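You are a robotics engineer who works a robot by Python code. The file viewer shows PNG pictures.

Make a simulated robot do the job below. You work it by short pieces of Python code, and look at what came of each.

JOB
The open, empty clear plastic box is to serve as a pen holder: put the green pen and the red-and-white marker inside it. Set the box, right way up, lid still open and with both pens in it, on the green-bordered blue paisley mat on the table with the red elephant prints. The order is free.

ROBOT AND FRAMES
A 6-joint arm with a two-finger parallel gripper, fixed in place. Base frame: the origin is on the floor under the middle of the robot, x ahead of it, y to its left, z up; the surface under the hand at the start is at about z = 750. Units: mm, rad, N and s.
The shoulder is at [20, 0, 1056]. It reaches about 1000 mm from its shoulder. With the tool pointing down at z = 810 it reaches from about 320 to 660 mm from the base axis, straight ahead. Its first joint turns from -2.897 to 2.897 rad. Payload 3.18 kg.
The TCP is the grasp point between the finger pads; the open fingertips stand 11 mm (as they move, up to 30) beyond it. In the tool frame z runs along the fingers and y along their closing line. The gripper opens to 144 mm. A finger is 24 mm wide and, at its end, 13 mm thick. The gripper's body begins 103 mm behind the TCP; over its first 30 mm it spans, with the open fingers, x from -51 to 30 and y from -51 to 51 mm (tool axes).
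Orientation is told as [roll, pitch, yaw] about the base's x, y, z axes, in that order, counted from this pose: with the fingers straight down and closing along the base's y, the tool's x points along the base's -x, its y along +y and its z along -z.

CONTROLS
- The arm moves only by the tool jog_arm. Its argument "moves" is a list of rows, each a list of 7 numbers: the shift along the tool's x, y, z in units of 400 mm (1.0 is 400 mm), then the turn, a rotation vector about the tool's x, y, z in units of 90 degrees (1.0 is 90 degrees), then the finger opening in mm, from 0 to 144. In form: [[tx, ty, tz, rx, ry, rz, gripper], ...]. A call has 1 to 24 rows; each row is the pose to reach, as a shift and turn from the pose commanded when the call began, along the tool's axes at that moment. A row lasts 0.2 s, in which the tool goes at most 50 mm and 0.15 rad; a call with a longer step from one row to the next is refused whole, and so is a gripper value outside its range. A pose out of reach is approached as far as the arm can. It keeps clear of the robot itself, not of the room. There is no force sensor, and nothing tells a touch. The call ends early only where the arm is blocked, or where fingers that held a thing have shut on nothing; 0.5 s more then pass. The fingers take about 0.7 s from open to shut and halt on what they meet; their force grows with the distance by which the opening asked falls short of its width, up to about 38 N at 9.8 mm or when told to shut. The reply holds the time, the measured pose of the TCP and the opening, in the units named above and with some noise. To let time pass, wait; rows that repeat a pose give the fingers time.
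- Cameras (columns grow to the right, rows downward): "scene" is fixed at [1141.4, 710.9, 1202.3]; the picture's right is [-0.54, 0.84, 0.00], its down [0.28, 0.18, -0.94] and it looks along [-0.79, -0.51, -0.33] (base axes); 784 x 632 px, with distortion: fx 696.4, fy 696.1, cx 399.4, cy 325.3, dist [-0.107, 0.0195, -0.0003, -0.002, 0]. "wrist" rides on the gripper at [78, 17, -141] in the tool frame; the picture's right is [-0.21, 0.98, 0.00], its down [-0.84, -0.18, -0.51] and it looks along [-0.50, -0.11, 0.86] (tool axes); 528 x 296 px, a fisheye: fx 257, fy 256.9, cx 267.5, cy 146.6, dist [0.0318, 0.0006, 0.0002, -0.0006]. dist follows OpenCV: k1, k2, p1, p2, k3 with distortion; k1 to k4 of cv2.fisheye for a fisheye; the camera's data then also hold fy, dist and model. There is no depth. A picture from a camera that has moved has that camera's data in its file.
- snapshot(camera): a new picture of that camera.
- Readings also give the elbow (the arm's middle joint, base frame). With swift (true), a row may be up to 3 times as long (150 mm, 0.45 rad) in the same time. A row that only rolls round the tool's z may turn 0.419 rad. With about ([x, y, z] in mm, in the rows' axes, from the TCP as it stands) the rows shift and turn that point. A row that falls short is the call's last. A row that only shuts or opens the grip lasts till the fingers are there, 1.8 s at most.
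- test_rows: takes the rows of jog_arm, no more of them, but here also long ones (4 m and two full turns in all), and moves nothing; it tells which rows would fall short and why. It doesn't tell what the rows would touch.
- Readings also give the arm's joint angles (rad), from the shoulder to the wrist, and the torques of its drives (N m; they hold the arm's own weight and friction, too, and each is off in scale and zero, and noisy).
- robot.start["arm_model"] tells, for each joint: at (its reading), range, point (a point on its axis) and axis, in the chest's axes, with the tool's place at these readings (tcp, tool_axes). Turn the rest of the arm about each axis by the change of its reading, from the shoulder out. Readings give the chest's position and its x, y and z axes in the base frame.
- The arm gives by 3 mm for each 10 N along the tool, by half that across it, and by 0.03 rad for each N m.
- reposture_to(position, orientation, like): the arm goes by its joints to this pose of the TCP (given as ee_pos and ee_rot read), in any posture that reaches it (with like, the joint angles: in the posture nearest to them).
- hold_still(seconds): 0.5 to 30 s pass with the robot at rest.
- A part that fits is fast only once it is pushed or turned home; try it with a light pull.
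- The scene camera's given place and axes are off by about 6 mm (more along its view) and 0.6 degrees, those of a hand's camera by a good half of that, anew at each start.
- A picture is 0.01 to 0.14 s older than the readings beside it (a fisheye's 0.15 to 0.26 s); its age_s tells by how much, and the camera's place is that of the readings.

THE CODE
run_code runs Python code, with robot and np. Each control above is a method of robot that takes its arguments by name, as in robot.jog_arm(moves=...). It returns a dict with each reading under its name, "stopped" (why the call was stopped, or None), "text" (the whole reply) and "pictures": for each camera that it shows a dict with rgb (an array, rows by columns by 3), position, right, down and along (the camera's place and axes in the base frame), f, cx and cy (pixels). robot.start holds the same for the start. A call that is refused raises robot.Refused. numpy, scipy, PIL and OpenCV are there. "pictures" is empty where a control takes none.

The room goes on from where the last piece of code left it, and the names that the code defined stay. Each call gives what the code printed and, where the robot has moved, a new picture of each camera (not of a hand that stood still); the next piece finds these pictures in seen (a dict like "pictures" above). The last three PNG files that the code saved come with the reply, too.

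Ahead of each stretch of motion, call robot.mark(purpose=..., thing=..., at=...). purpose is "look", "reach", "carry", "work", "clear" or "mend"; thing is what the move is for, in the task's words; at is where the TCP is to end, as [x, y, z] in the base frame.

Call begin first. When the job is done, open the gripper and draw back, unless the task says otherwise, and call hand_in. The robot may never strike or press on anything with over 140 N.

Request:
begin()

```text
The code runs in /workdir/runs/start0.
t: 0.0
ee_pos: [321.9, 159.2, 1002.7]
ee_rot: [-0.001, 0.0, 0.001]
gripper_width: 143.7
joint angles: [-0.487, 0.038, 0.0, 2.203, 0.0, 0.901, 0.487]
joint torques: [0.43, -9.87, 0.28, -8.28, -0.01, 0.28, 0.06]
elbow: [65.3, 25.3, 1448.0]
chest position: [-0.9, -0.6, 1056.3]
chest axes: [[1.0, -0.0002, 0.0], [0.0002, 1.0, 0.0], [0.0, 0.0, 1.0]]
at 0 s; pictures: scene, wrist
```

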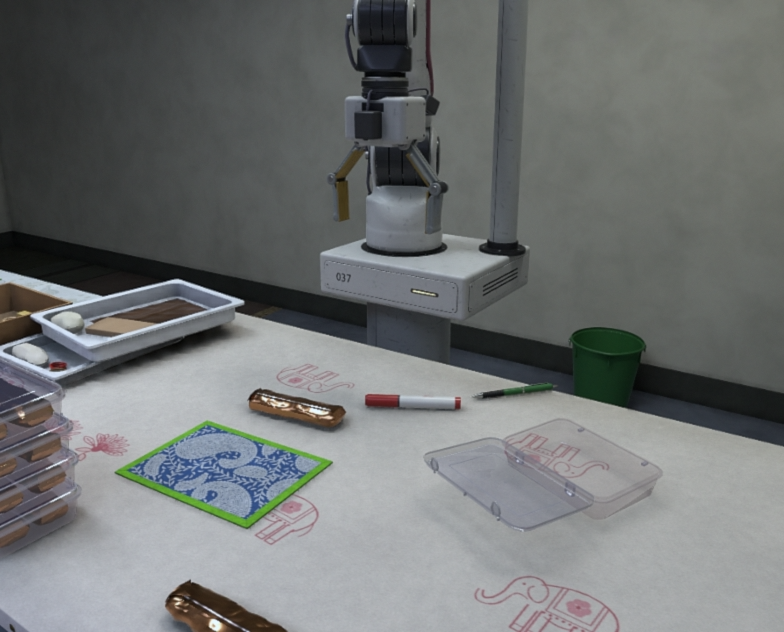

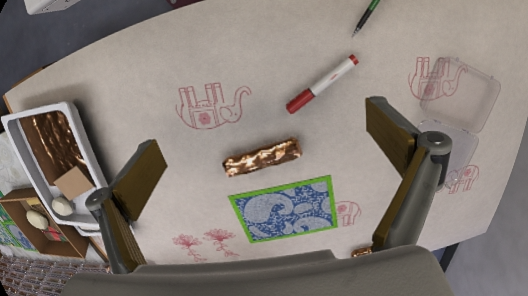

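```python
import cv2, os
from PIL import Image
S=robot.start
print(S.keys())
for k,v in S.items():
    if k!='pictures': print(k,v)
for c,p in S['pictures'].items():
    print(c,{k:v for k,v in p.items() if k!='rgb'})
def crop(p,x0,y0,x1,y1,s,name):
    im=Image.fromarray(p['rgb']).crop((x0,y0,x1,y1)).resize((int((x1-x0)*s),int((y1-y0)*s)),Image.BICUBIC)
    im.save(name)
sc0=S['pictures']['scene']; w0=S['pictures']['wrist']
crop(sc0,400,390,690,560,5,'a.png')
crop(sc0,340,360,580,430,6,'b.png')
crop(w0,0,0,528,296,3,'c.png')
```

```text
dict_keys(['stopped', 'text', 't', 'ee_pos', 'ee_rot', 'gripper_width', 'joint angles', 'joint torques', 'elbow', 'chest position', 'chest axes', 'pictures', 'arm_model'])
stopped None
text t: 0.0
ee_pos: [321.9, 159.2, 1002.7]
ee_rot: [-0.001, 0.0, 0.001]
gripper_width: 143.7
joint angles: [-0.487, 0.038, 0.0, 2.203, 0.0, 0.901, 0.487]
joint torques: [0.43, -9.87, 0.28, -8.28, -0.01, 0.28, 0.06]
elbow: [65.3, 25.3, 1448.0]
chest position: [-0.9, -0.6, 1056.3]
chest axes: [[1.0, -0.0002, 0.0], [0.0002, 1.0, 0.0], [0.0, 0.0, 1.0]]
t 0.0
ee_pos [321.9, 159.2, 1002.7]
ee_rot [-0.001, 0.0, 0.001]
gripper_width 143.7
joint angles [-0.487, 0.038, 0.0, 2.203, 0.0, 0.901, 0.487]
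joint torques [0.43, -9.87, 0.28, -8.28, -0.01, 0.28, 0.06]
elbow [65.3, 25.3, 1448.0]
chest position [-0.9, -0.6, 1056.3]
chest axes [[1.0, -0.0002, 0.0], [0.0002, 1.0, 0.0], [0.0, 0.0, 1.0]]
arm_model {'at': [-0.48625, 0.03875, 0.0, 2.20226, 0.00017, 0.90042, 0.48642], 'range': [[-2.86234, 2.86234], [-1.46608, 2.05949], [0.0, 0.0], [0.03491, 2.56563], [-2.86234, 2.86234], [-2.00713, 0.95993], [-3.00197, 3.00197]], 'point': [[20.0, 0.0, -168.4], [20.0, 0.0, 0.0], [24.0, 2.1, 118.0], [67.3, 25.0, 391.7], [162.9, 75.6, 354.8], [321.5, 159.4, 212.7], [321.5, 159.4, 142.7]], 'axis': [[0.0, 0.0, -1.0], [-0.4674, 0.8841, 0.0], [0.0, 0.0, 0.0], [-0.4674, 0.8841, 0.0], [0.6928, 0.3663, -0.6211], [-0.4672, 0.8841, 0.0002], [0.0001, 0.0003, -1.0]], 'slides': [False, False, False, False, False, False, False], 'tcp': [321.5, 159.5, -53.3], 'tool_axes': [[-1.0, 0.0002, -0.0001], [0.0002, 1.0, 0.0003], [0.0001, 0.0003, -1.0]]}
scene {'position': array([1141.4,  710.9, 1202.3]), 'right': array([-0.5412,  0.8409,  0.    ]), 'down': array([ 0.2803,  0.1804, -0.9428]), 'along': array([-0.7928, -0.5102, -0.3333]), 'f': 696.4, 'cx': 399.4, 'cy': 325.3, 'fy': 696.1, 'dist': array([-0.107 ,  0.0195, -0.0003, -0.002 ,  0.    ]), 'model': 'radial', 'age_s': 0.055}
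wrist {'position': array([ 241.2,  175. , 1144. ]), 'right': array([ 0.2087,  0.978 , -0.0014]), 'down': array([ 0.8432, -0.1793,  0.5068]), 'along': array([ 0.4954, -0.107 , -0.862 ]), 'f': 257.0, 'cx': 267.5, 'cy': 146.6, 'fy': 256.9, 'dist': array([ 0.0318,  0.0006,  0.0002, -0.0006]), 'model': 'fisheye', 'age_s': 0.203}
at 0 s; pictures: a.png, b.png, c.png
```

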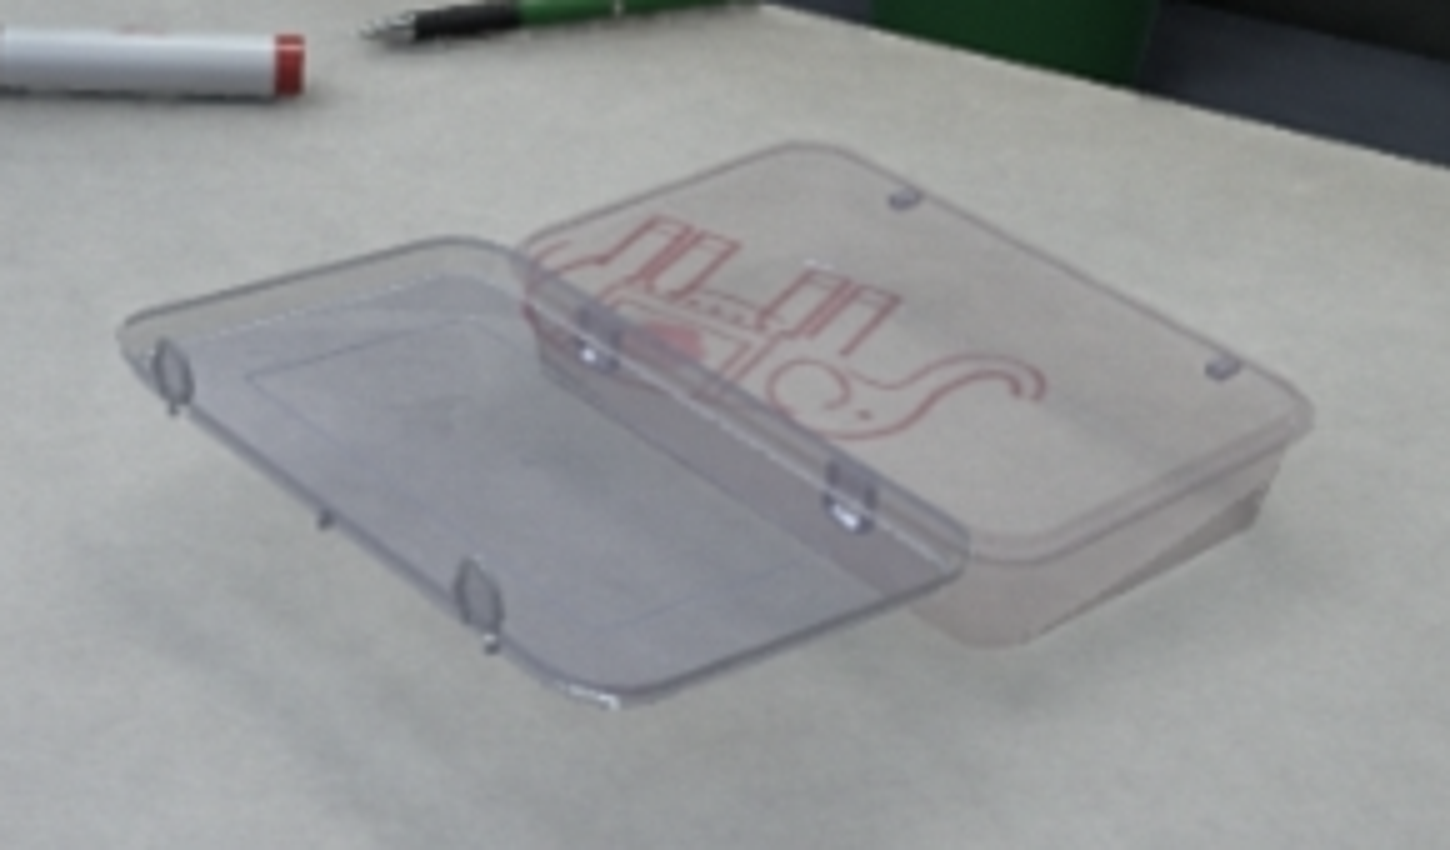

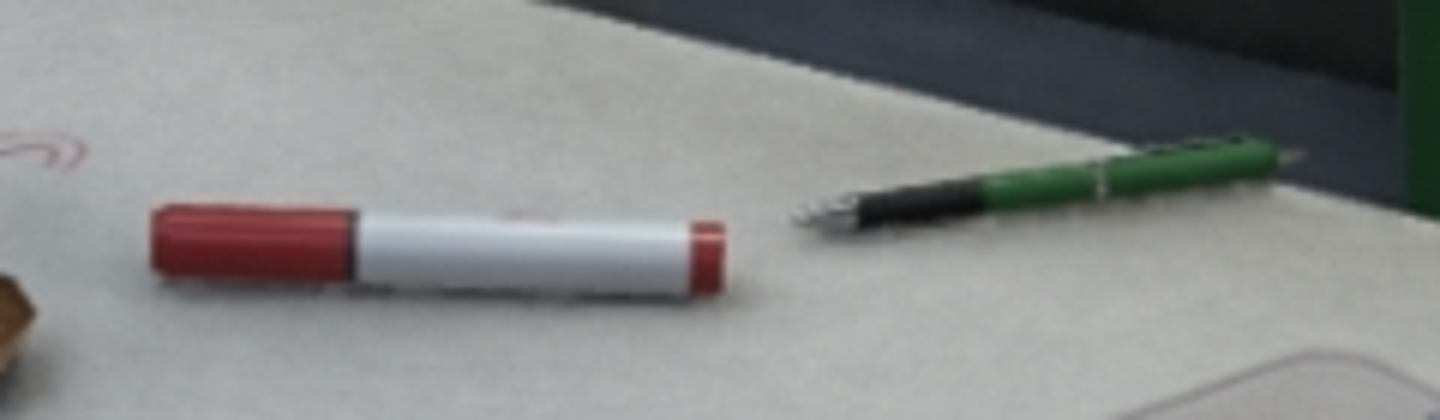

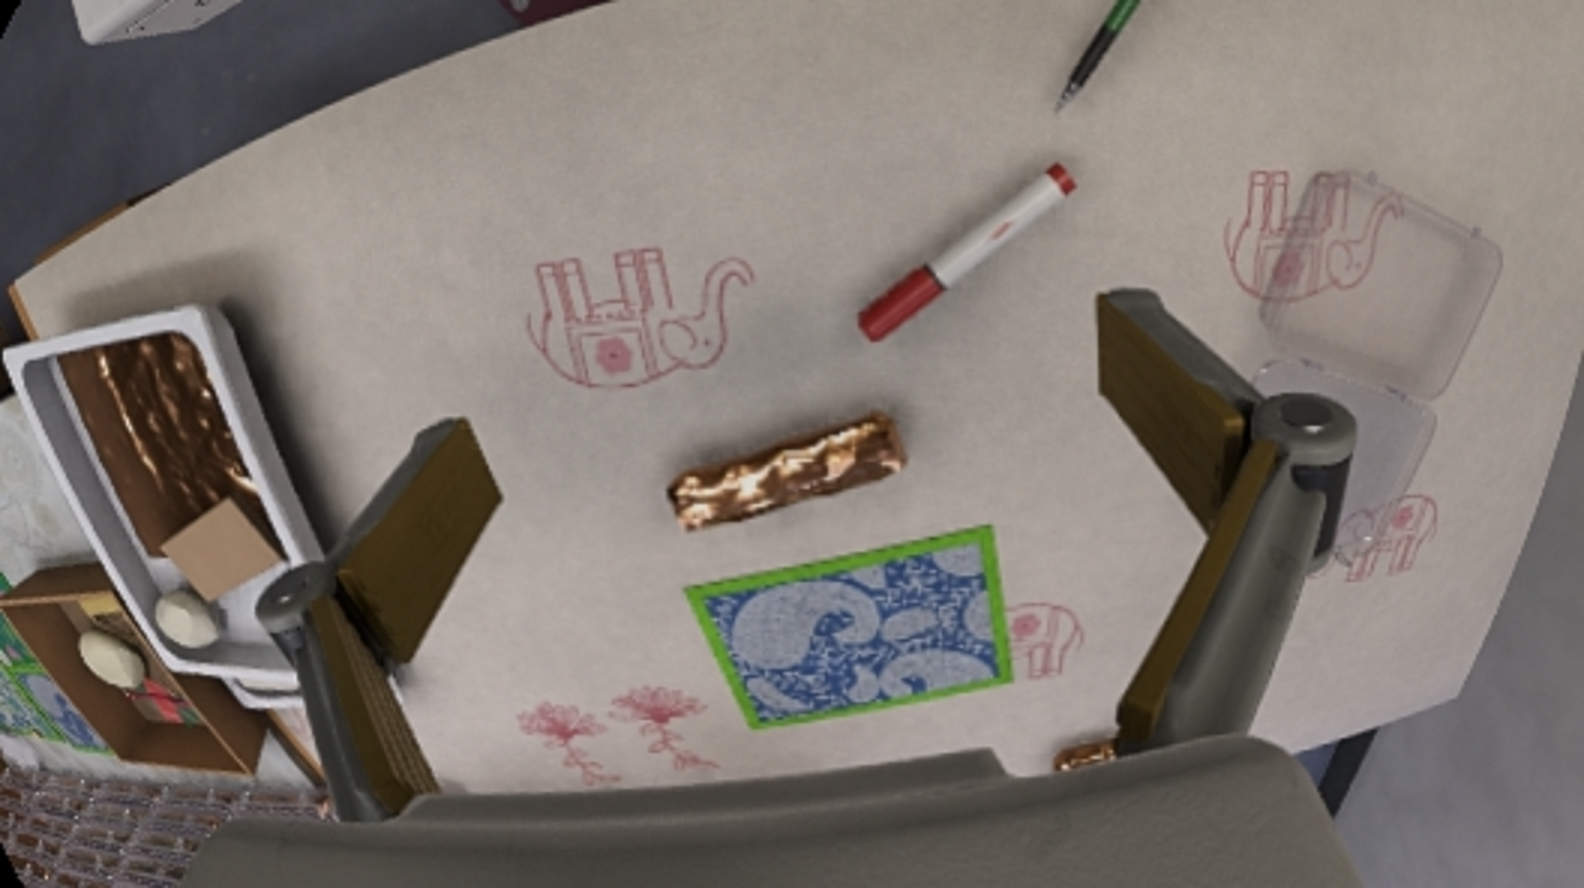

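```python
def Kof(p): return np.array([[p['f'],0,p['cx']],[0,p.get('fy',p['f']),p['cy']],[0,0,1.]])
def Rof(p): return np.array([p['right'],p['down'],p['along']]).T
def ray(p,uv):
    uv=np.array(uv,float).reshape(-1,1,2)
    if p['model']=='fisheye': n=cv2.fisheye.undistortPoints(uv,Kof(p),np.array(p['dist'],float))
    else: n=cv2.undistortPointsIter(uv,Kof(p),np.array(p['dist'],float),None,None,(3,50,1e-9))
    n=n.reshape(-1,2); d=np.c_[n,np.ones(len(n))]@Rof(p).T
    d/=np.linalg.norm(d,axis=1)[:,None]
    return d[0] if len(d)==1 else d
def onz(p,uv,z):
    d=ray(p,uv); o=np.array(p['position'])
    if d.ndim==1: return o+d*(z-o[2])/d[2]
    return o+d*((z-o[2])/d[:,2])[:,None]
def proj(p,X):
    X=(np.array(X,float).reshape(-1,3)-p['position'])@Rof(p)
    if p['model']=='fisheye':
        r=np.hypot(X[:,0],X[:,1]); th=np.arctan2(r,X[:,2]); k=p['dist']
        td=th*(1+k[0]*th**2+k[1]*th**4+k[2]*th**6+k[3]*th**8)
        return np.c_[p['f']*td*X[:,0]/r+p['cx'],p['fy']*td*X[:,1]/r+p['cy']]
    return cv2.projectPoints(X.reshape(-1,1,3),np.zeros(3),np.zeros(3),Kof(p),np.array(p['dist'],float))[0].reshape(-1,2)
def tri(obs):
    A=np.zeros((3,3));b=np.zeros(3)
    for p,uv in obs:
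        d=ray(p,uv);M=np.eye(3)-np.outer(d,d);A+=M;b+=M@p['position']
    X=np.linalg.solve(A,b)
    return X.round(1),[round(float(np.linalg.norm(np.cross(X-p['position'],ray(p,uv)))),1) for p,uv in obs]
np.set_printoptions(suppress=True,precision=3,linewidth=150)
def cp(x,y,x0,y0,s): return (x0+(x+.5)/s-.5,y0+(y+.5)/s-.5)
W=lambda x,y:cp(x,y,0,0,3)
A=lambda x,y:cp(x,y,400,390,5)
B=lambda x,y:cp(x,y,340,360,6)
for n,s,w in [('mat1',(208,420),W(685,588)),('mat2',(333,462),W(992,525)),('mat3',(247,528),W(1013,682)),('mat4',(115,472),W(753,729)),
  ('mcap',B(155,240),W(866,330)),('mend',B(725,258),W(1066,173)),('ptip',B(793,220),W(1057,110)),('pgrip',B(985,193),W(1110,30)),
  ('nub1',A(905,197),W(1371,177)),('nub2',A(1222,367),W(1476,231)),('trunk',A(1035,398),W(1402,218)),('flower',A(677,345),W(1287,268))]:
    print(n,tri([(sc0,s),(w0,w)]),onz(sc0,s,750),onz(w0,w,750))
def avg(cam,n=8):
    ps=[robot.snapshot(camera=cam)['pictures'][cam] for i in range(n)]
    q=dict(ps[0]); q['rgb']=np.mean([p['rgb'] for p in ps],axis=0).round().astype(np.uint8)
    for k in ['position','right','down','along']: q[k]=np.mean([p[k] for p in ps],axis=0)
    return q
sc1=avg('scene',6); w1=avg('wrist',6)
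def crope(p,x0,y0,x1,y1,s,name,lo=None,hi=None):
    a=p['rgb'][y0:y1,x0:x1].astype(float)
    if lo is None: lo,hi=np.percentile(a,[0.5,99.8])
    a=np.clip((a-lo)/(hi-lo)*255,0,255).astype(np.uint8)
    Image.fromarray(a).resize((int((x1-x0)*s),int((y1-y0)*s)),Image.BICUBIC).save(name)
crope(sc1,410,405,680,545,6,'a.png',70,190)
crope(w1,400,40,520,200,8,'b.png',70,190)
crop(sc1,0,340,360,632,4,'c.png')
```

```text
mat1 (array([560.9,  23.4, 757.1]), [2.3, 2.3]) [550.742   8.65  750.   ] [564.765  22.718 750.   ]
mat2 (array([550.8, 232.1, 754.9]), [0.5, 0.5]) [544.254 227.489 750.   ] [554.99 232.4  750.  ]
mat3 (array([708.8, 239.2, 754. ]), [0.2, 0.2]) [704.995 235.22  750.   ] [713.762 239.721 750.   ]
mat4 (array([719.3,  29.7, 755. ]), [2.5, 2.5]) [713.912  17.878 750.   ] [722.53   30.095 750.   ]
mcap (array([399.3, 174.7, 764.9]), [0.1, 0.1]) [374.018 156.542 750.   ] [405.537 174.549 750.   ]
mend (array([332.8, 292.4, 763.4]), [2.3, 2.3]) [306.293 281.336 750.   ] [337.133 294.437 750.   ]
ptip (array([300.1, 293. , 760.3]), [3.2, 3.2]) [277.62 285.49 750.  ] [303.213 293.264 750.   ]
pgrip (array([262.5, 326.7, 760.7]), [4.1, 4.1]) [236.757 319.809 750.   ] [265.091 327.052 750.   ]
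nub1 (array([350. , 475.5, 778.3]), [4.0, 4.0]) [291.603 461.892 750.   ] [359.856 493.88  750.   ]
nub2 (array([391. , 568.9, 777. ]), [3.7, 3.7]) [337.656 561.928 750.   ] [402.891 592.88  750.   ]
trunk (array([386.2, 524.2, 752.4]), [3.8, 3.8]) [377.239 525.356 750.   ] [388.149 521.832 750.   ]
flower (array([408.1, 436.7, 751.7]), [5.3, 5.3]) [399.94 438.9  750.  ] [410.763 432.377 750.   ]
at 0 s; pictures: a.png, b.png, c.png
```

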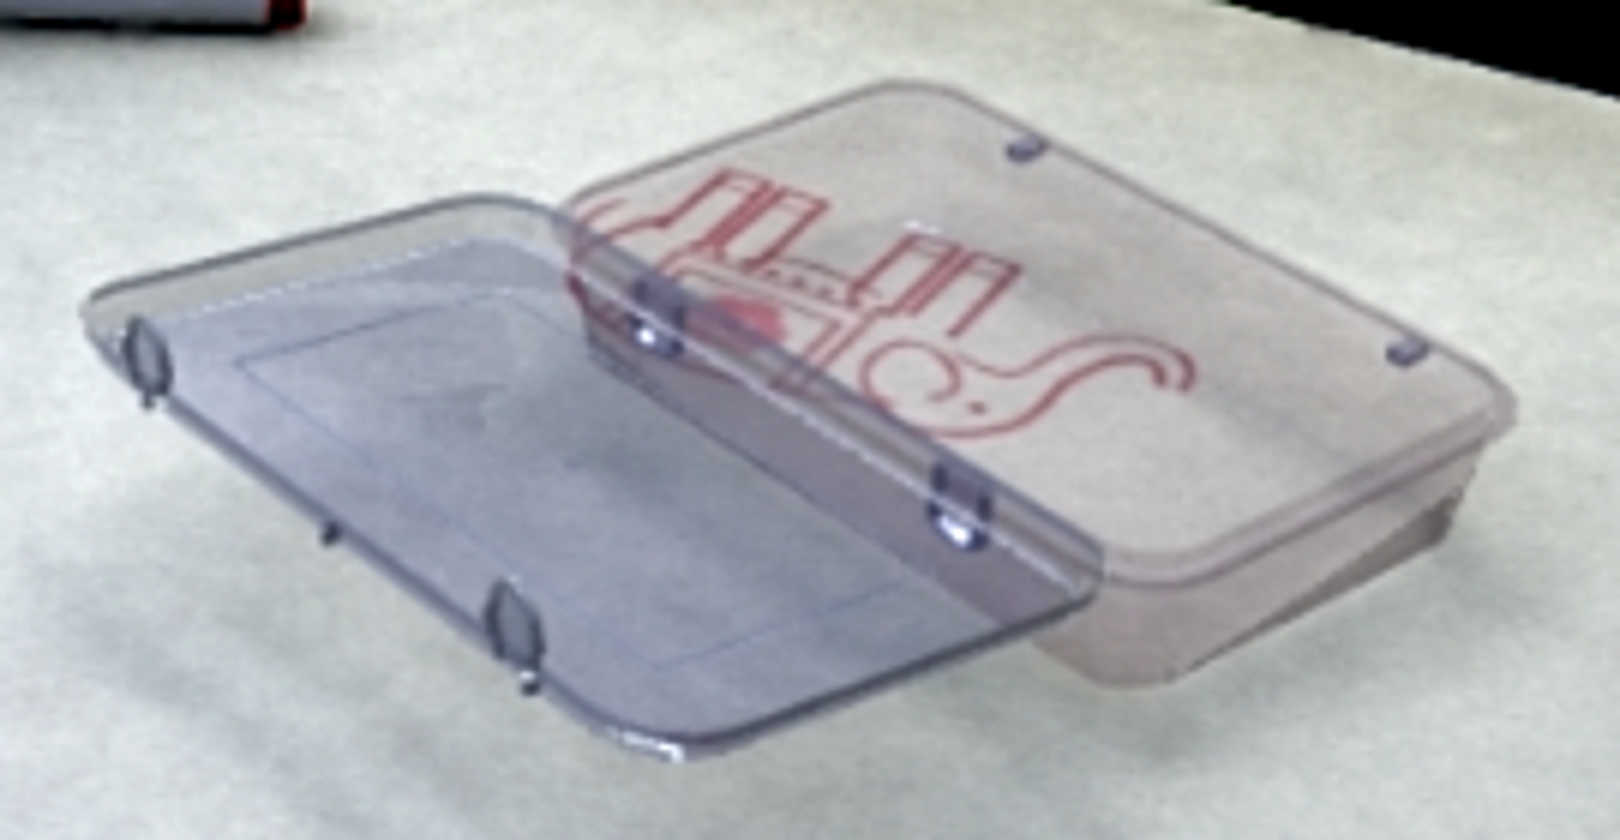

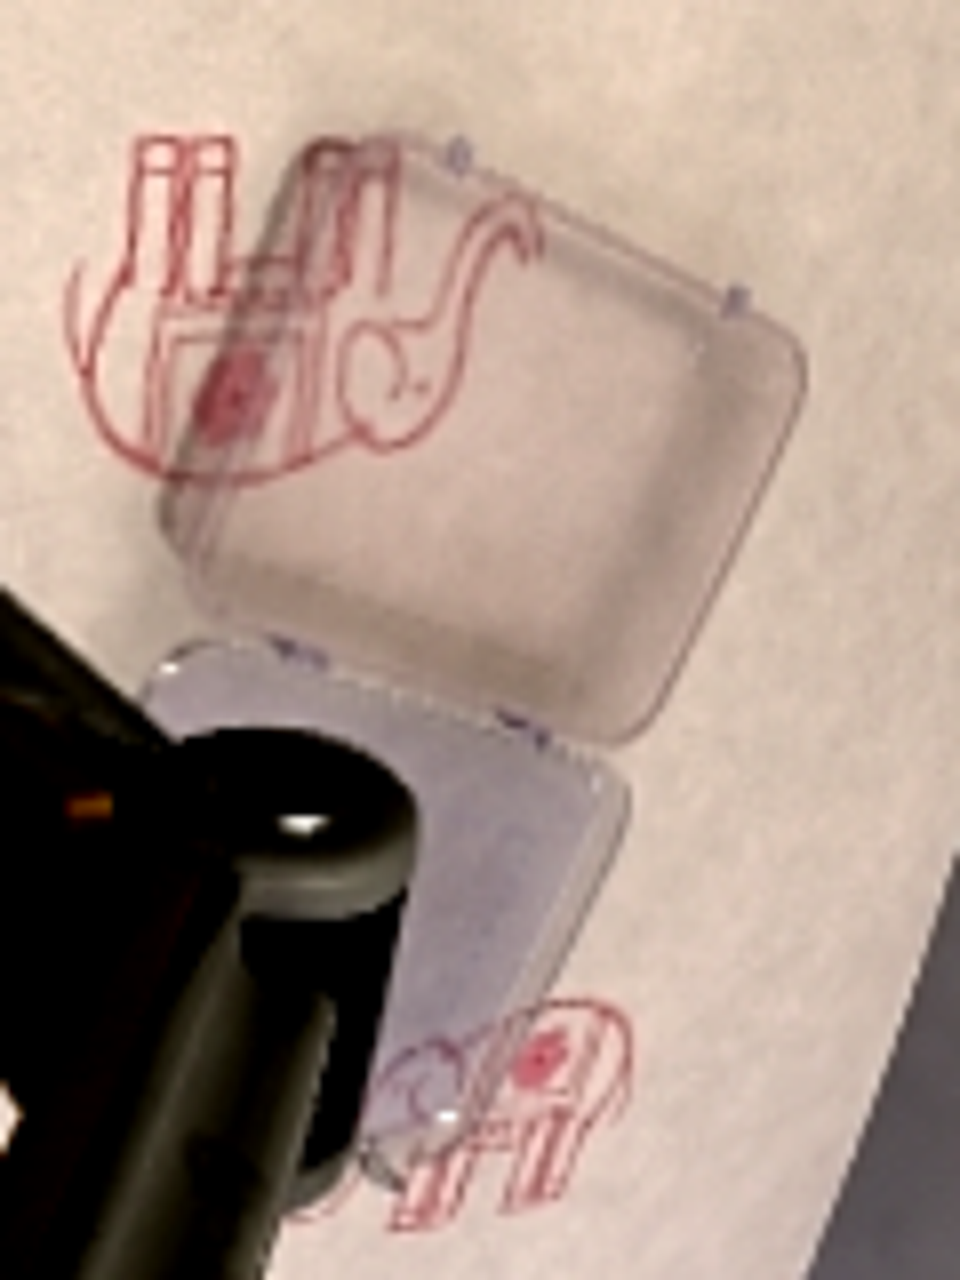

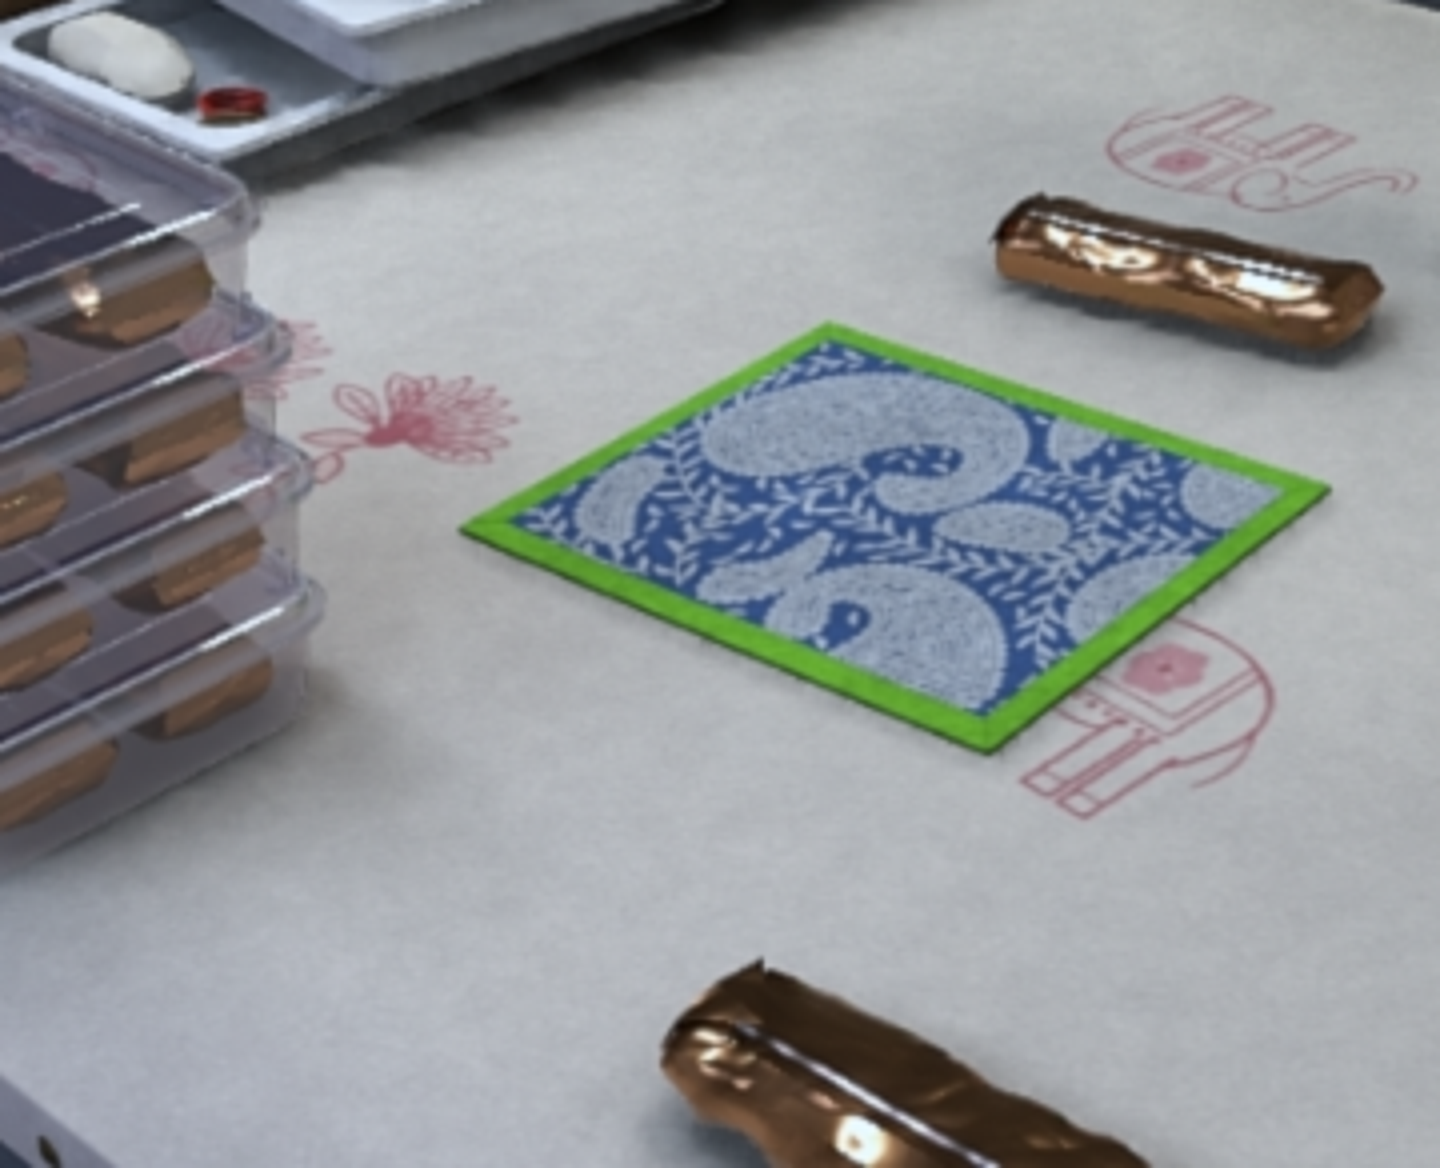

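```python
from scipy.spatial.transform import Rotation as Rot
from scipy.optimize import least_squares
A2=lambda x,y:cp(x,y,410,405,6)
W2=lambda x,y:cp(x,y,400,40,8)
C2=lambda x,y:cp(x,y,0,340,4)
def corr(p,d):
    q=dict(p);R=Rof(p);q['position']=np.array(p['position'])+R@d[:3]
    R2=R@Rot.from_rotvec(d[3:]).as_matrix();q['right'],q['down'],q['along']=R2.T
    return q
pts={ # name:(height over table or None,[(pic,uv)])
'mat1':(2,[(sc1,C2(829,321)),(w1,W(685,588))]),
'mat2':(2,[(sc1,C2(1332,486)),(w1,W(992,525))]),
'mat3':(2,[(sc1,C2(989,750)),(w1,W(1013,682))]),
'mat4':(2,[(sc1,C2(459,528)),(w1,W(753,729))]),
'fl1':(0,[(sc1,C2(1183,161)),(w1,W(613,355))]),
'fl2':(0,[(sc1,C2(1165,668)),(w1,W(1026,627))]),
'fl3':(0,[(sc1,A2(742,322)),(w1,W2(236,398))]),
'eye3':(0,[(sc1,A2(977,408)),(w1,W2(420,386))]),
'leg3':(0,[(sc1,A2(715,170)),(w1,W2(138,139))]),
'leg2':(0,[(sc1,C2(1087,819)),(w1,W(1060,674))]),
'leg1':(0,[(sc1,C2(1226,97)),(w1,W(537,265))]),
'nub1':(None,[(sc1,A2(1025,148)),(w1,W2(459,156))]),
'nub2':(None,[(sc1,A2(1406,351)),(w1,W2(736,300))]),
'h1':(None,[(sc1,A2(658,318)),(w1,W2(300,652))]),
'h2':(None,[(sc1,A2(960,508)),(w1,W2(528,727))]),
'mcap':(None,[(sc1,B(155,240)),(w1,W(866,330))]),
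'mend':(None,[(sc1,B(725,258)),(w1,W(1066,173))]),
'ptip':(None,[(sc1,B(793,220)),(w1,W(1057,110))]),
'pgrip':(None,[(sc1,B(985,193)),(w1,W(1110,30))]),
}
def ba(pts,verbose=True,zs=3):
    names=list(pts);X0=np.array([tri(pts[n][1])[0] for n in names])
    def res(v):
        ds,dw,z=v[:6],v[6:12],v[12];X=v[13:].reshape(-1,3);r=[]
        r+=list(ds/np.array([4,4,7,.007,.007,.007]))+list(dw/np.array([2,2,3.5,.004,.004,.004]))+[(z-750)/zs]
        for n,x in zip(names,X):
            h,obs=pts[n]
            if h is not None:r.append((x[2]-z-h)/(.2 if h==0 else .8))
            for p,uv in obs:
                r+=list((proj(corr(p,dw if p['model']=='fisheye' else ds),x)[0]-uv)/.6)
        return np.array(r)
    s=least_squares(res,np.r_[np.zeros(12),750,X0.ravel()],loss='soft_l1',x_scale=np.r_[[1,1,1,.002,.002,.002]*2,np.ones(1+X0.size)])
    v=s.x
    if verbose:
        print('ds',v[:6],'dw',v[6:12],'z',v[12],'rms',np.sqrt(np.mean(s.fun**2)))
        for n,x in zip(names,v[13:].reshape(-1,3)):
            print(n,x.round(1),[ (proj(corr(p,v[6:12] if p['model']=='fisheye' else v[:6]),x)[0]-uv).round(1).tolist() for p,uv in pts[n][1]])
    return v[:6],v[6:12],v[12],dict(zip(names,v[13:].reshape(-1,3)))
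ds,dw,zt,P=ba(pts)
def C(p): return corr(p,dw if p['model']=='fisheye' else ds)
def top(p,z,x0,x1,y0,y1,s,name=None,lo=0,hi=255,grid=20):
    xs=np.arange(x0,x1,1/s);ys=np.arange(y0,y1,1/s)
    Y,X=np.meshgrid(ys,xs);uv=proj(C(p),np.c_[X.ravel(),Y.ravel(),np.full(X.size,z)]).astype(np.float32).reshape(len(xs),len(ys),2)
    im=cv2.remap(p['rgb'],uv[...,0],uv[...,1],cv2.INTER_CUBIC).astype(float)
    im=np.clip((im-lo)/(hi-lo)*255,0,255).astype(np.uint8)
    for x in range(int(np.ceil(x0/grid)*grid),x1,grid):
        cv2.putText(im,str(x),(0,int((x-x0)*s)+4),0,.45,(0,0,255),1)
        for y in range(int(np.ceil(y0/grid)*grid),y1,grid):
            cv2.drawMarker(im,(int((y-y0)*s),int((x-x0)*s)),(0,120,255),0,5,1)
    for y in range(int(np.ceil(y0/grid)*grid),y1,grid): cv2.putText(im,str(y),(int((y-y0)*s)-12,12),0,.45,(0,0,255),1)
    if name: Image.fromarray(im).save(name)
    return im
zr=(P['nub1'][2]+P['nub2'][2])/2
top(sc1,zr,300,700,340,660,3,'a.png',70,190);top(w1,zr,300,700,340,660,3,'b.png',70,190);top(sc1,zt,150,950,-200,700,1.3,'c.png',grid=50);
```

```text
ds [-2.077  2.203  4.789 -0.005  0.001 -0.005] dw [ 0.437  0.292 -4.912  0.003 -0.    -0.003] z 749.0934426358139 rms 0.4959212604284116
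mat1 [564.1  22.2 751.2] [[0.2, 0.2], [-0.3, 0.2]]
mat2 [553.3 233.7 751.2] [[0.0, 0.0], [-0.0, -0.0]]
mat3 [711.1 241.7 751.3] [[-0.1, 0.0], [0.1, -0.3]]
mat4 [722.3  30.6 751.1] [[0.0, 0.1], [-0.1, 0.1]]
fl1 [388.5  31.1 749.1] [[-0.1, -0.0], [0.1, -0.1]]
fl2 [654.2 253.4 749.1] [[-0.1, 0.2], [-0.1, -0.4]]
fl3 [408.7 438.1 749.1] [[-0.5, 0.3], [0.6, -0.5]]
eye3 [413.4 492.  749.1] [[-0.1, -0.2], [0.3, 0.1]]
leg3 [347.6 407.7 749.1] [[0.7, -0.2], [-1.0, 0.4]]
leg2 [716.2 280.9 749.1] [[-0.1, -0.1], [0.4, -0.1]]
leg1 [327.7   3.9 749.1] [[0.8, -0.3], [-0.2, 1.0]]
nub1 [350.2 477.5 775.5] [[0.0, -0.0], [-0.0, 0.0]]
nub2 [390.7 570.2 775.3] [[0.0, -0.0], [-0.0, 0.0]]
h1 [461.4 440.8 777.6] [[0.1, -0.0], [-0.2, 0.1]]
h2 [494.4 515.4 777.7] [[0.2, -0.1], [-0.4, 0.1]]
mcap [400.6 175.1 758.3] [[0.1, 0.0], [-0.1, 0.1]]
mend [332.7 293.9 757.7] [[0.0, -0.0], [-0.0, 0.0]]
ptip [299.3 294.3 754.4] [[-0.4, 0.1], [0.4, -0.3]]
pgrip [261.  328.  755.2] [[-0.7, 0.1], [0.5, -0.3]]
at 0 s; pictures: a.png, b.png, c.png
```

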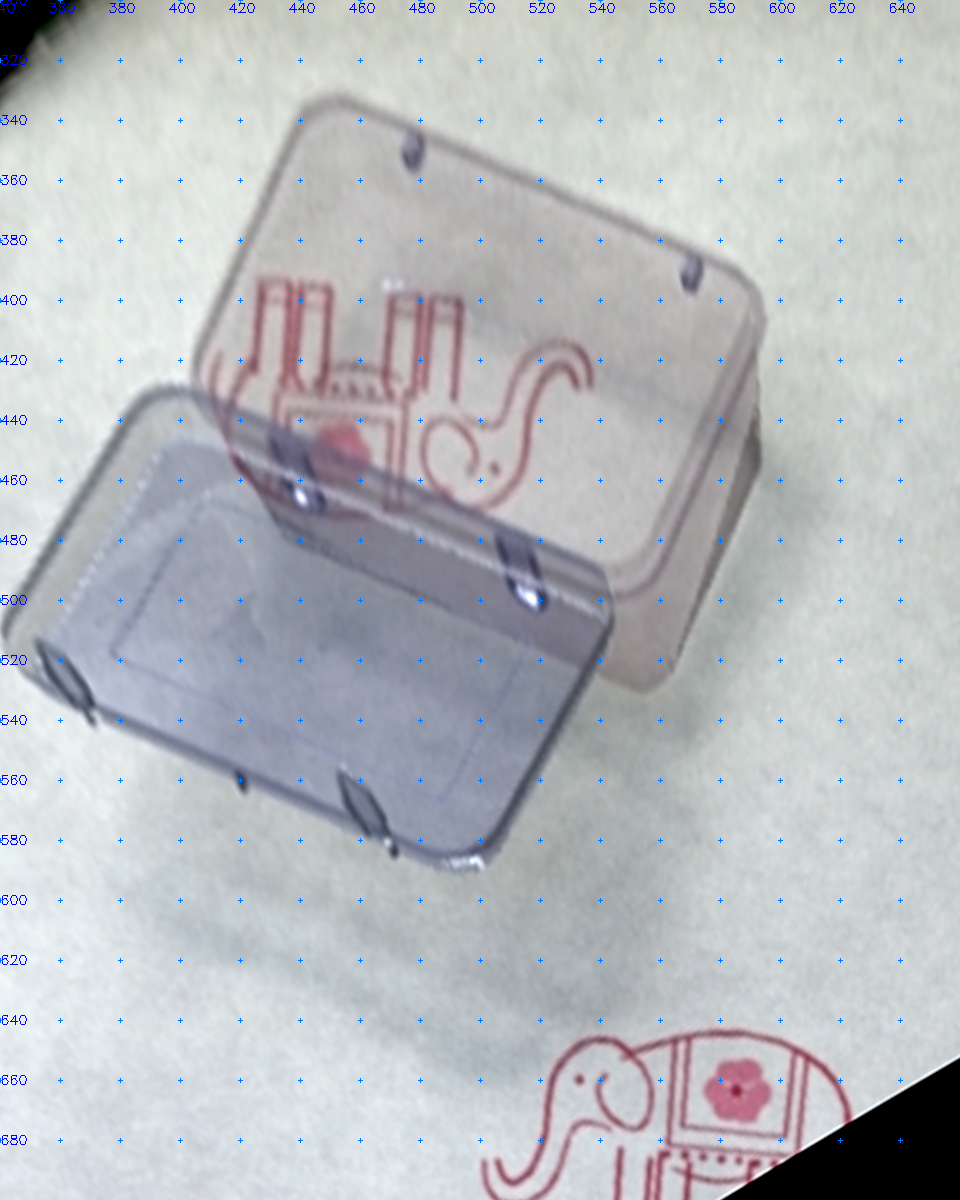

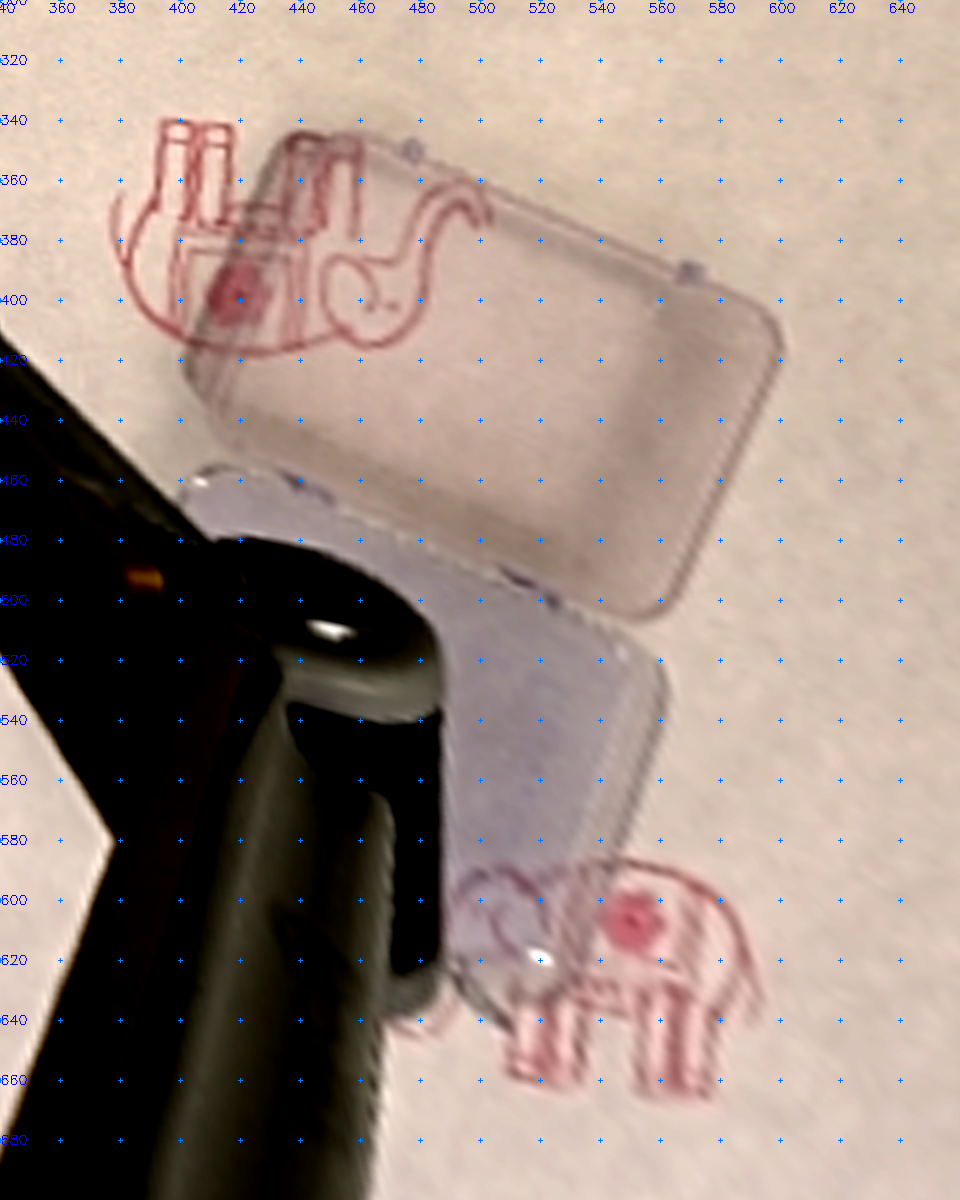

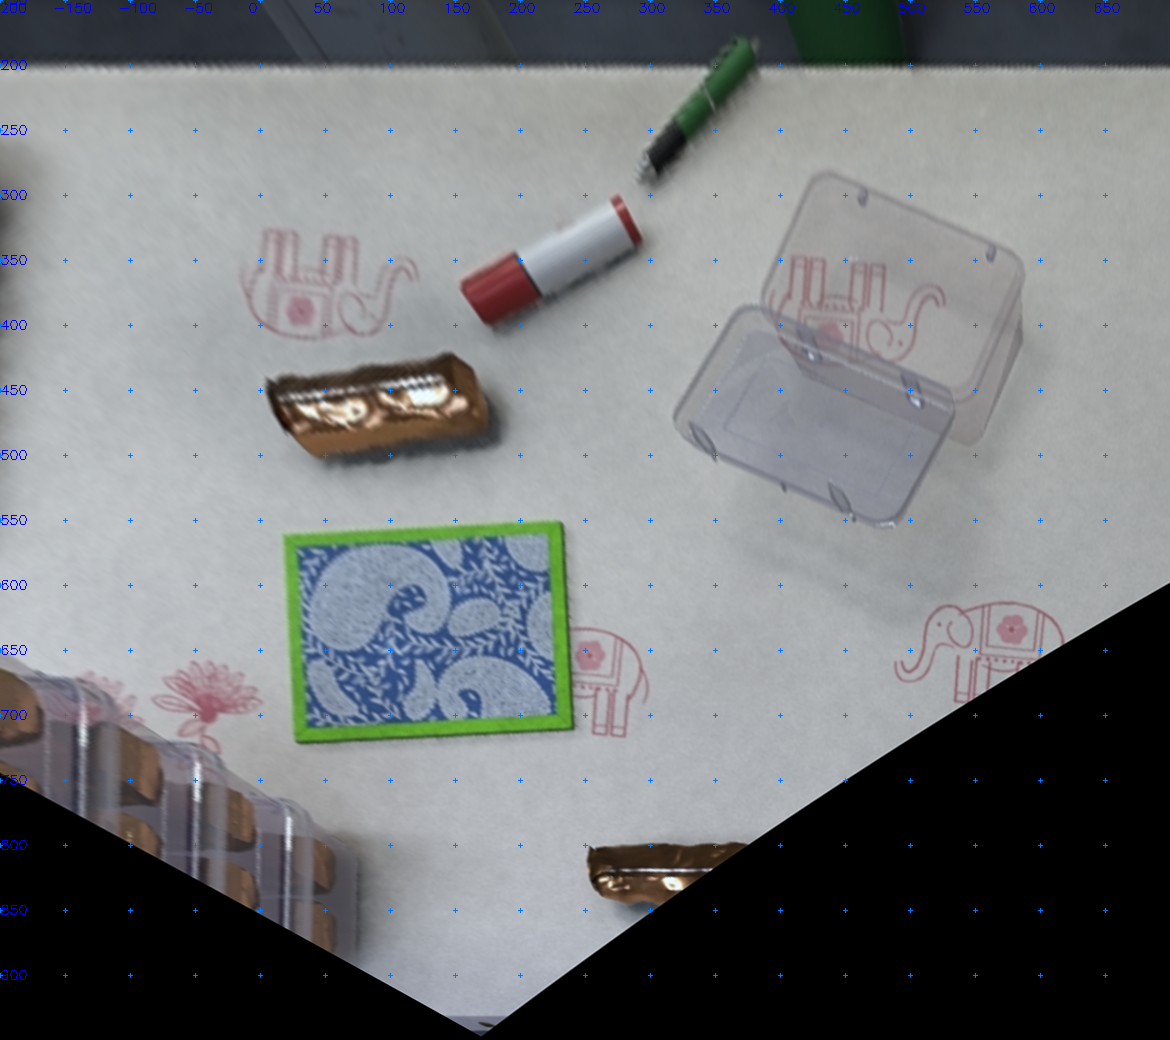

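```python
from scipy.interpolate import BSpline
R0=np.diag([-1.,1,-1])
def RR(yaw,lean=0,ldir=0):
    # yaw deg; fingers lean by 'lean' deg so that they point toward azimuth ldir
    a=np.radians(ldir);ax=np.array([np.sin(a),-np.cos(a),0])
    return Rot.from_rotvec(ax*np.radians(lean)).as_matrix()@Rot.from_euler('z',yaw,degrees=True).as_matrix()@R0
def Rread(r): return Rot.from_euler('xyz',r['ee_rot']).as_matrix()@R0
cmd=dict(p=np.array([321.6,159.4,1002.7]),R=R0.copy(),g=144.)
def plan(via,R1=None,g=None,v=42,w=.135,rwin=(0,1),gwin=(0,.8),c=None,acc=16,nmin=2):
    c=c or cmd
    R1=c['R'] if R1 is None else R1; g=c['g'] if g is None else g
    Pp=np.array([c['p']]+[np.array(x,float) for x in via]);k=min(len(Pp)-1,2);n=len(Pp)
    t=np.r_[np.zeros(k),np.linspace(0,1,n-k+1),np.ones(k)]
    X=BSpline(t,Pp,k)(np.linspace(0,1,600))
    s=np.r_[0,np.cumsum(np.linalg.norm(np.diff(X,axis=0),axis=1))];u=s/s[-1] if s[-1]>1e-6 else np.linspace(0,1,600)
    rv=Rot.from_matrix(c['R'].T@R1).as_rotvec()
    fr=np.clip((u-rwin[0])/(rwin[1]-rwin[0]),0,1)
    if rwin!=(0,1): fr=.5*fr+.5*fr*fr*(3-2*fr)
    cost=np.r_[0,np.cumsum(np.maximum(np.diff(s)/v,np.diff(fr)*np.linalg.norm(rv)/w)+1e-9)]
    T=cost[-1];ta=min(v/acc,np.sqrt(T*v/acc));vm=ta*acc/v;Tt=T/vm+ta
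    N=max(nmin,int(np.ceil(Tt)));tt=np.linspace(0,Tt,N+1)[1:]
    q=np.where(tt<ta,.5*vm*tt**2/ta,np.where(tt>Tt-ta,T-.5*vm*(Tt-tt)**2/ta,vm*(tt-ta/2)))
    rows=[]
    for qq in q:
        x=np.array([np.interp(qq,cost,X[:,i]) for i in range(3)]);f=np.interp(qq,cost,fr);uu=np.interp(qq,cost,u)
        gg=c['g']+(g-c['g'])*np.clip((uu-gwin[0])/(gwin[1]-gwin[0]),0,1)
        rows.append((x,c['R']@Rot.from_rotvec(rv*f).as_matrix(),gg))
    return rows
def last(ps): return dict(p=ps[-1][0],R=ps[-1][1],g=ps[-1][2])
def torows(ps):
    return [[float(a) for a in np.r_[cmd['R'].T@(x-cmd['p'])/400,Rot.from_matrix(cmd['R'].T@R).as_rotvec()/(np.pi/2),g]] for x,R,g in ps]
def run(ps):
    global rl
    assert len(ps)<=24,len(ps)
    rl=robot.jog_arm(moves=torows(ps));cmd.update(last(ps))
    print(len(ps),'rows; cmd',cmd['p'].round(1),Rot.from_matrix(cmd['R']@R0).as_euler('xyz'));print(rl['text'])
    return rl
def test(ps): print(len(ps),robot.test_rows(moves=torows(ps))['text'])
mc=(P['mcap']+P['mend'])/2
ps=plan([[mc[0],mc[1],930],[mc[0],mc[1],850]],RR(119.7),44)
test(ps)
for p,R in [([423,503,785],RR(66.4)),([437,497,785],RR(66.4)),([437,497,850],RR(66.4)),([437,497,850],RR(66.4,6,-23.6)),([373,523,790],RR(66.4,5,-23.6)),([373,523,860],RR(66.4,5,-23.6)),([585,130,860],RR(93,5,3)),([247,340,780],RR(138.7))]:
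    print(p);test([(np.array(p,float),R,40)])
print(onz(sc0,(402,247),885),onz(sc0,(502,248),885))
```

```text
19 every row is in reach
[423, 503, 785]
1 every row is in reach
[437, 497, 785]
1 every row is in reach
[437, 497, 850]
1 would fall short: row 1 (row 1: joint 5 at its end (1 is at the shoulder); short by 24.0 mm and 0.07 rad; no clear posture reaches the last pose from here; it does with the tool turned by [-0.105, -0.244, 0.0] rad about the base axes)
[437, 497, 850]
1 every row is in reach
[373, 523, 790]
1 every row is in reach
[373, 523, 860]
1 every row is in reach
[585, 130, 860]
1 every row is in reach
[247, 340, 780]
1 every row is in reach
[-13.161 -25.858 885.   ] [-115.923  146.528  885.   ]
at 0 s; pictures: scene, wrist
```

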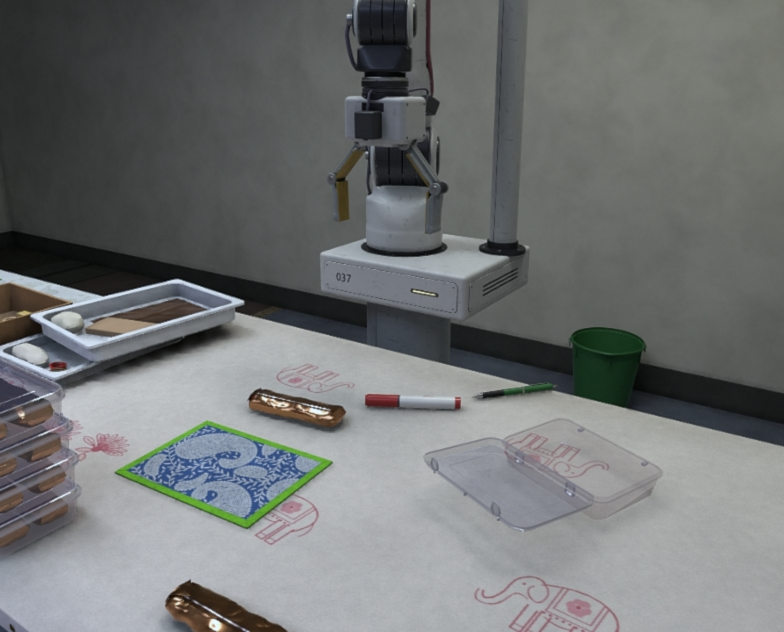

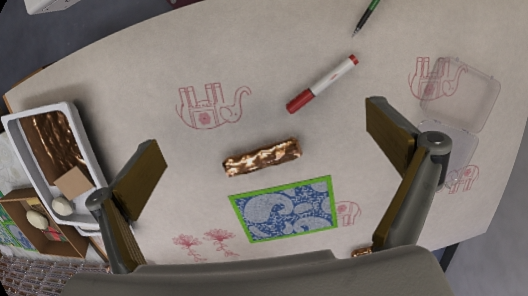

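```python
robot.mark(purpose='reach',thing='red-and-white marker',at=[float(mc[0]),float(mc[1]),781])
run(plan([[mc[0],mc[1],930],[mc[0],mc[1],840]],RR(119.7),44,w=.145))
sc2=avg('scene',4);w2=avg('wrist',6);r2=rl
crop(w2,0,0,528,296,3,'a.png');crop(sc2,330,250,580,430,5,'b.png')
```

```text
18 rows; cmd [366.7 234.5 840. ] [0.    0.    2.089]
t: 4.2
ee_pos: [367.2, 234.1, 840.2]
ee_rot: [-0.003, 0.002, 2.093]
gripper_width: 43.5
joint angles: [-0.595, 0.501, 0.0, 2.136, -0.003, 0.501, -1.492]
joint torques: [0.53, -16.7, 0.41, -5.63, -0.13, 0.21, 0.02]
elbow: [203.1, 126.7, 1383.4]
joints allow a turn about the tool's z of: [4.538, -1.396]
chest position: [-0.9, -0.6, 1056.3]
chest axes: [[1.0, 0.0, 0.0], [0.0, 1.0, 0.0], [0.0, 0.0, 1.0]]
at 4 s; pictures: scene, wrist, a.png, b.png
```

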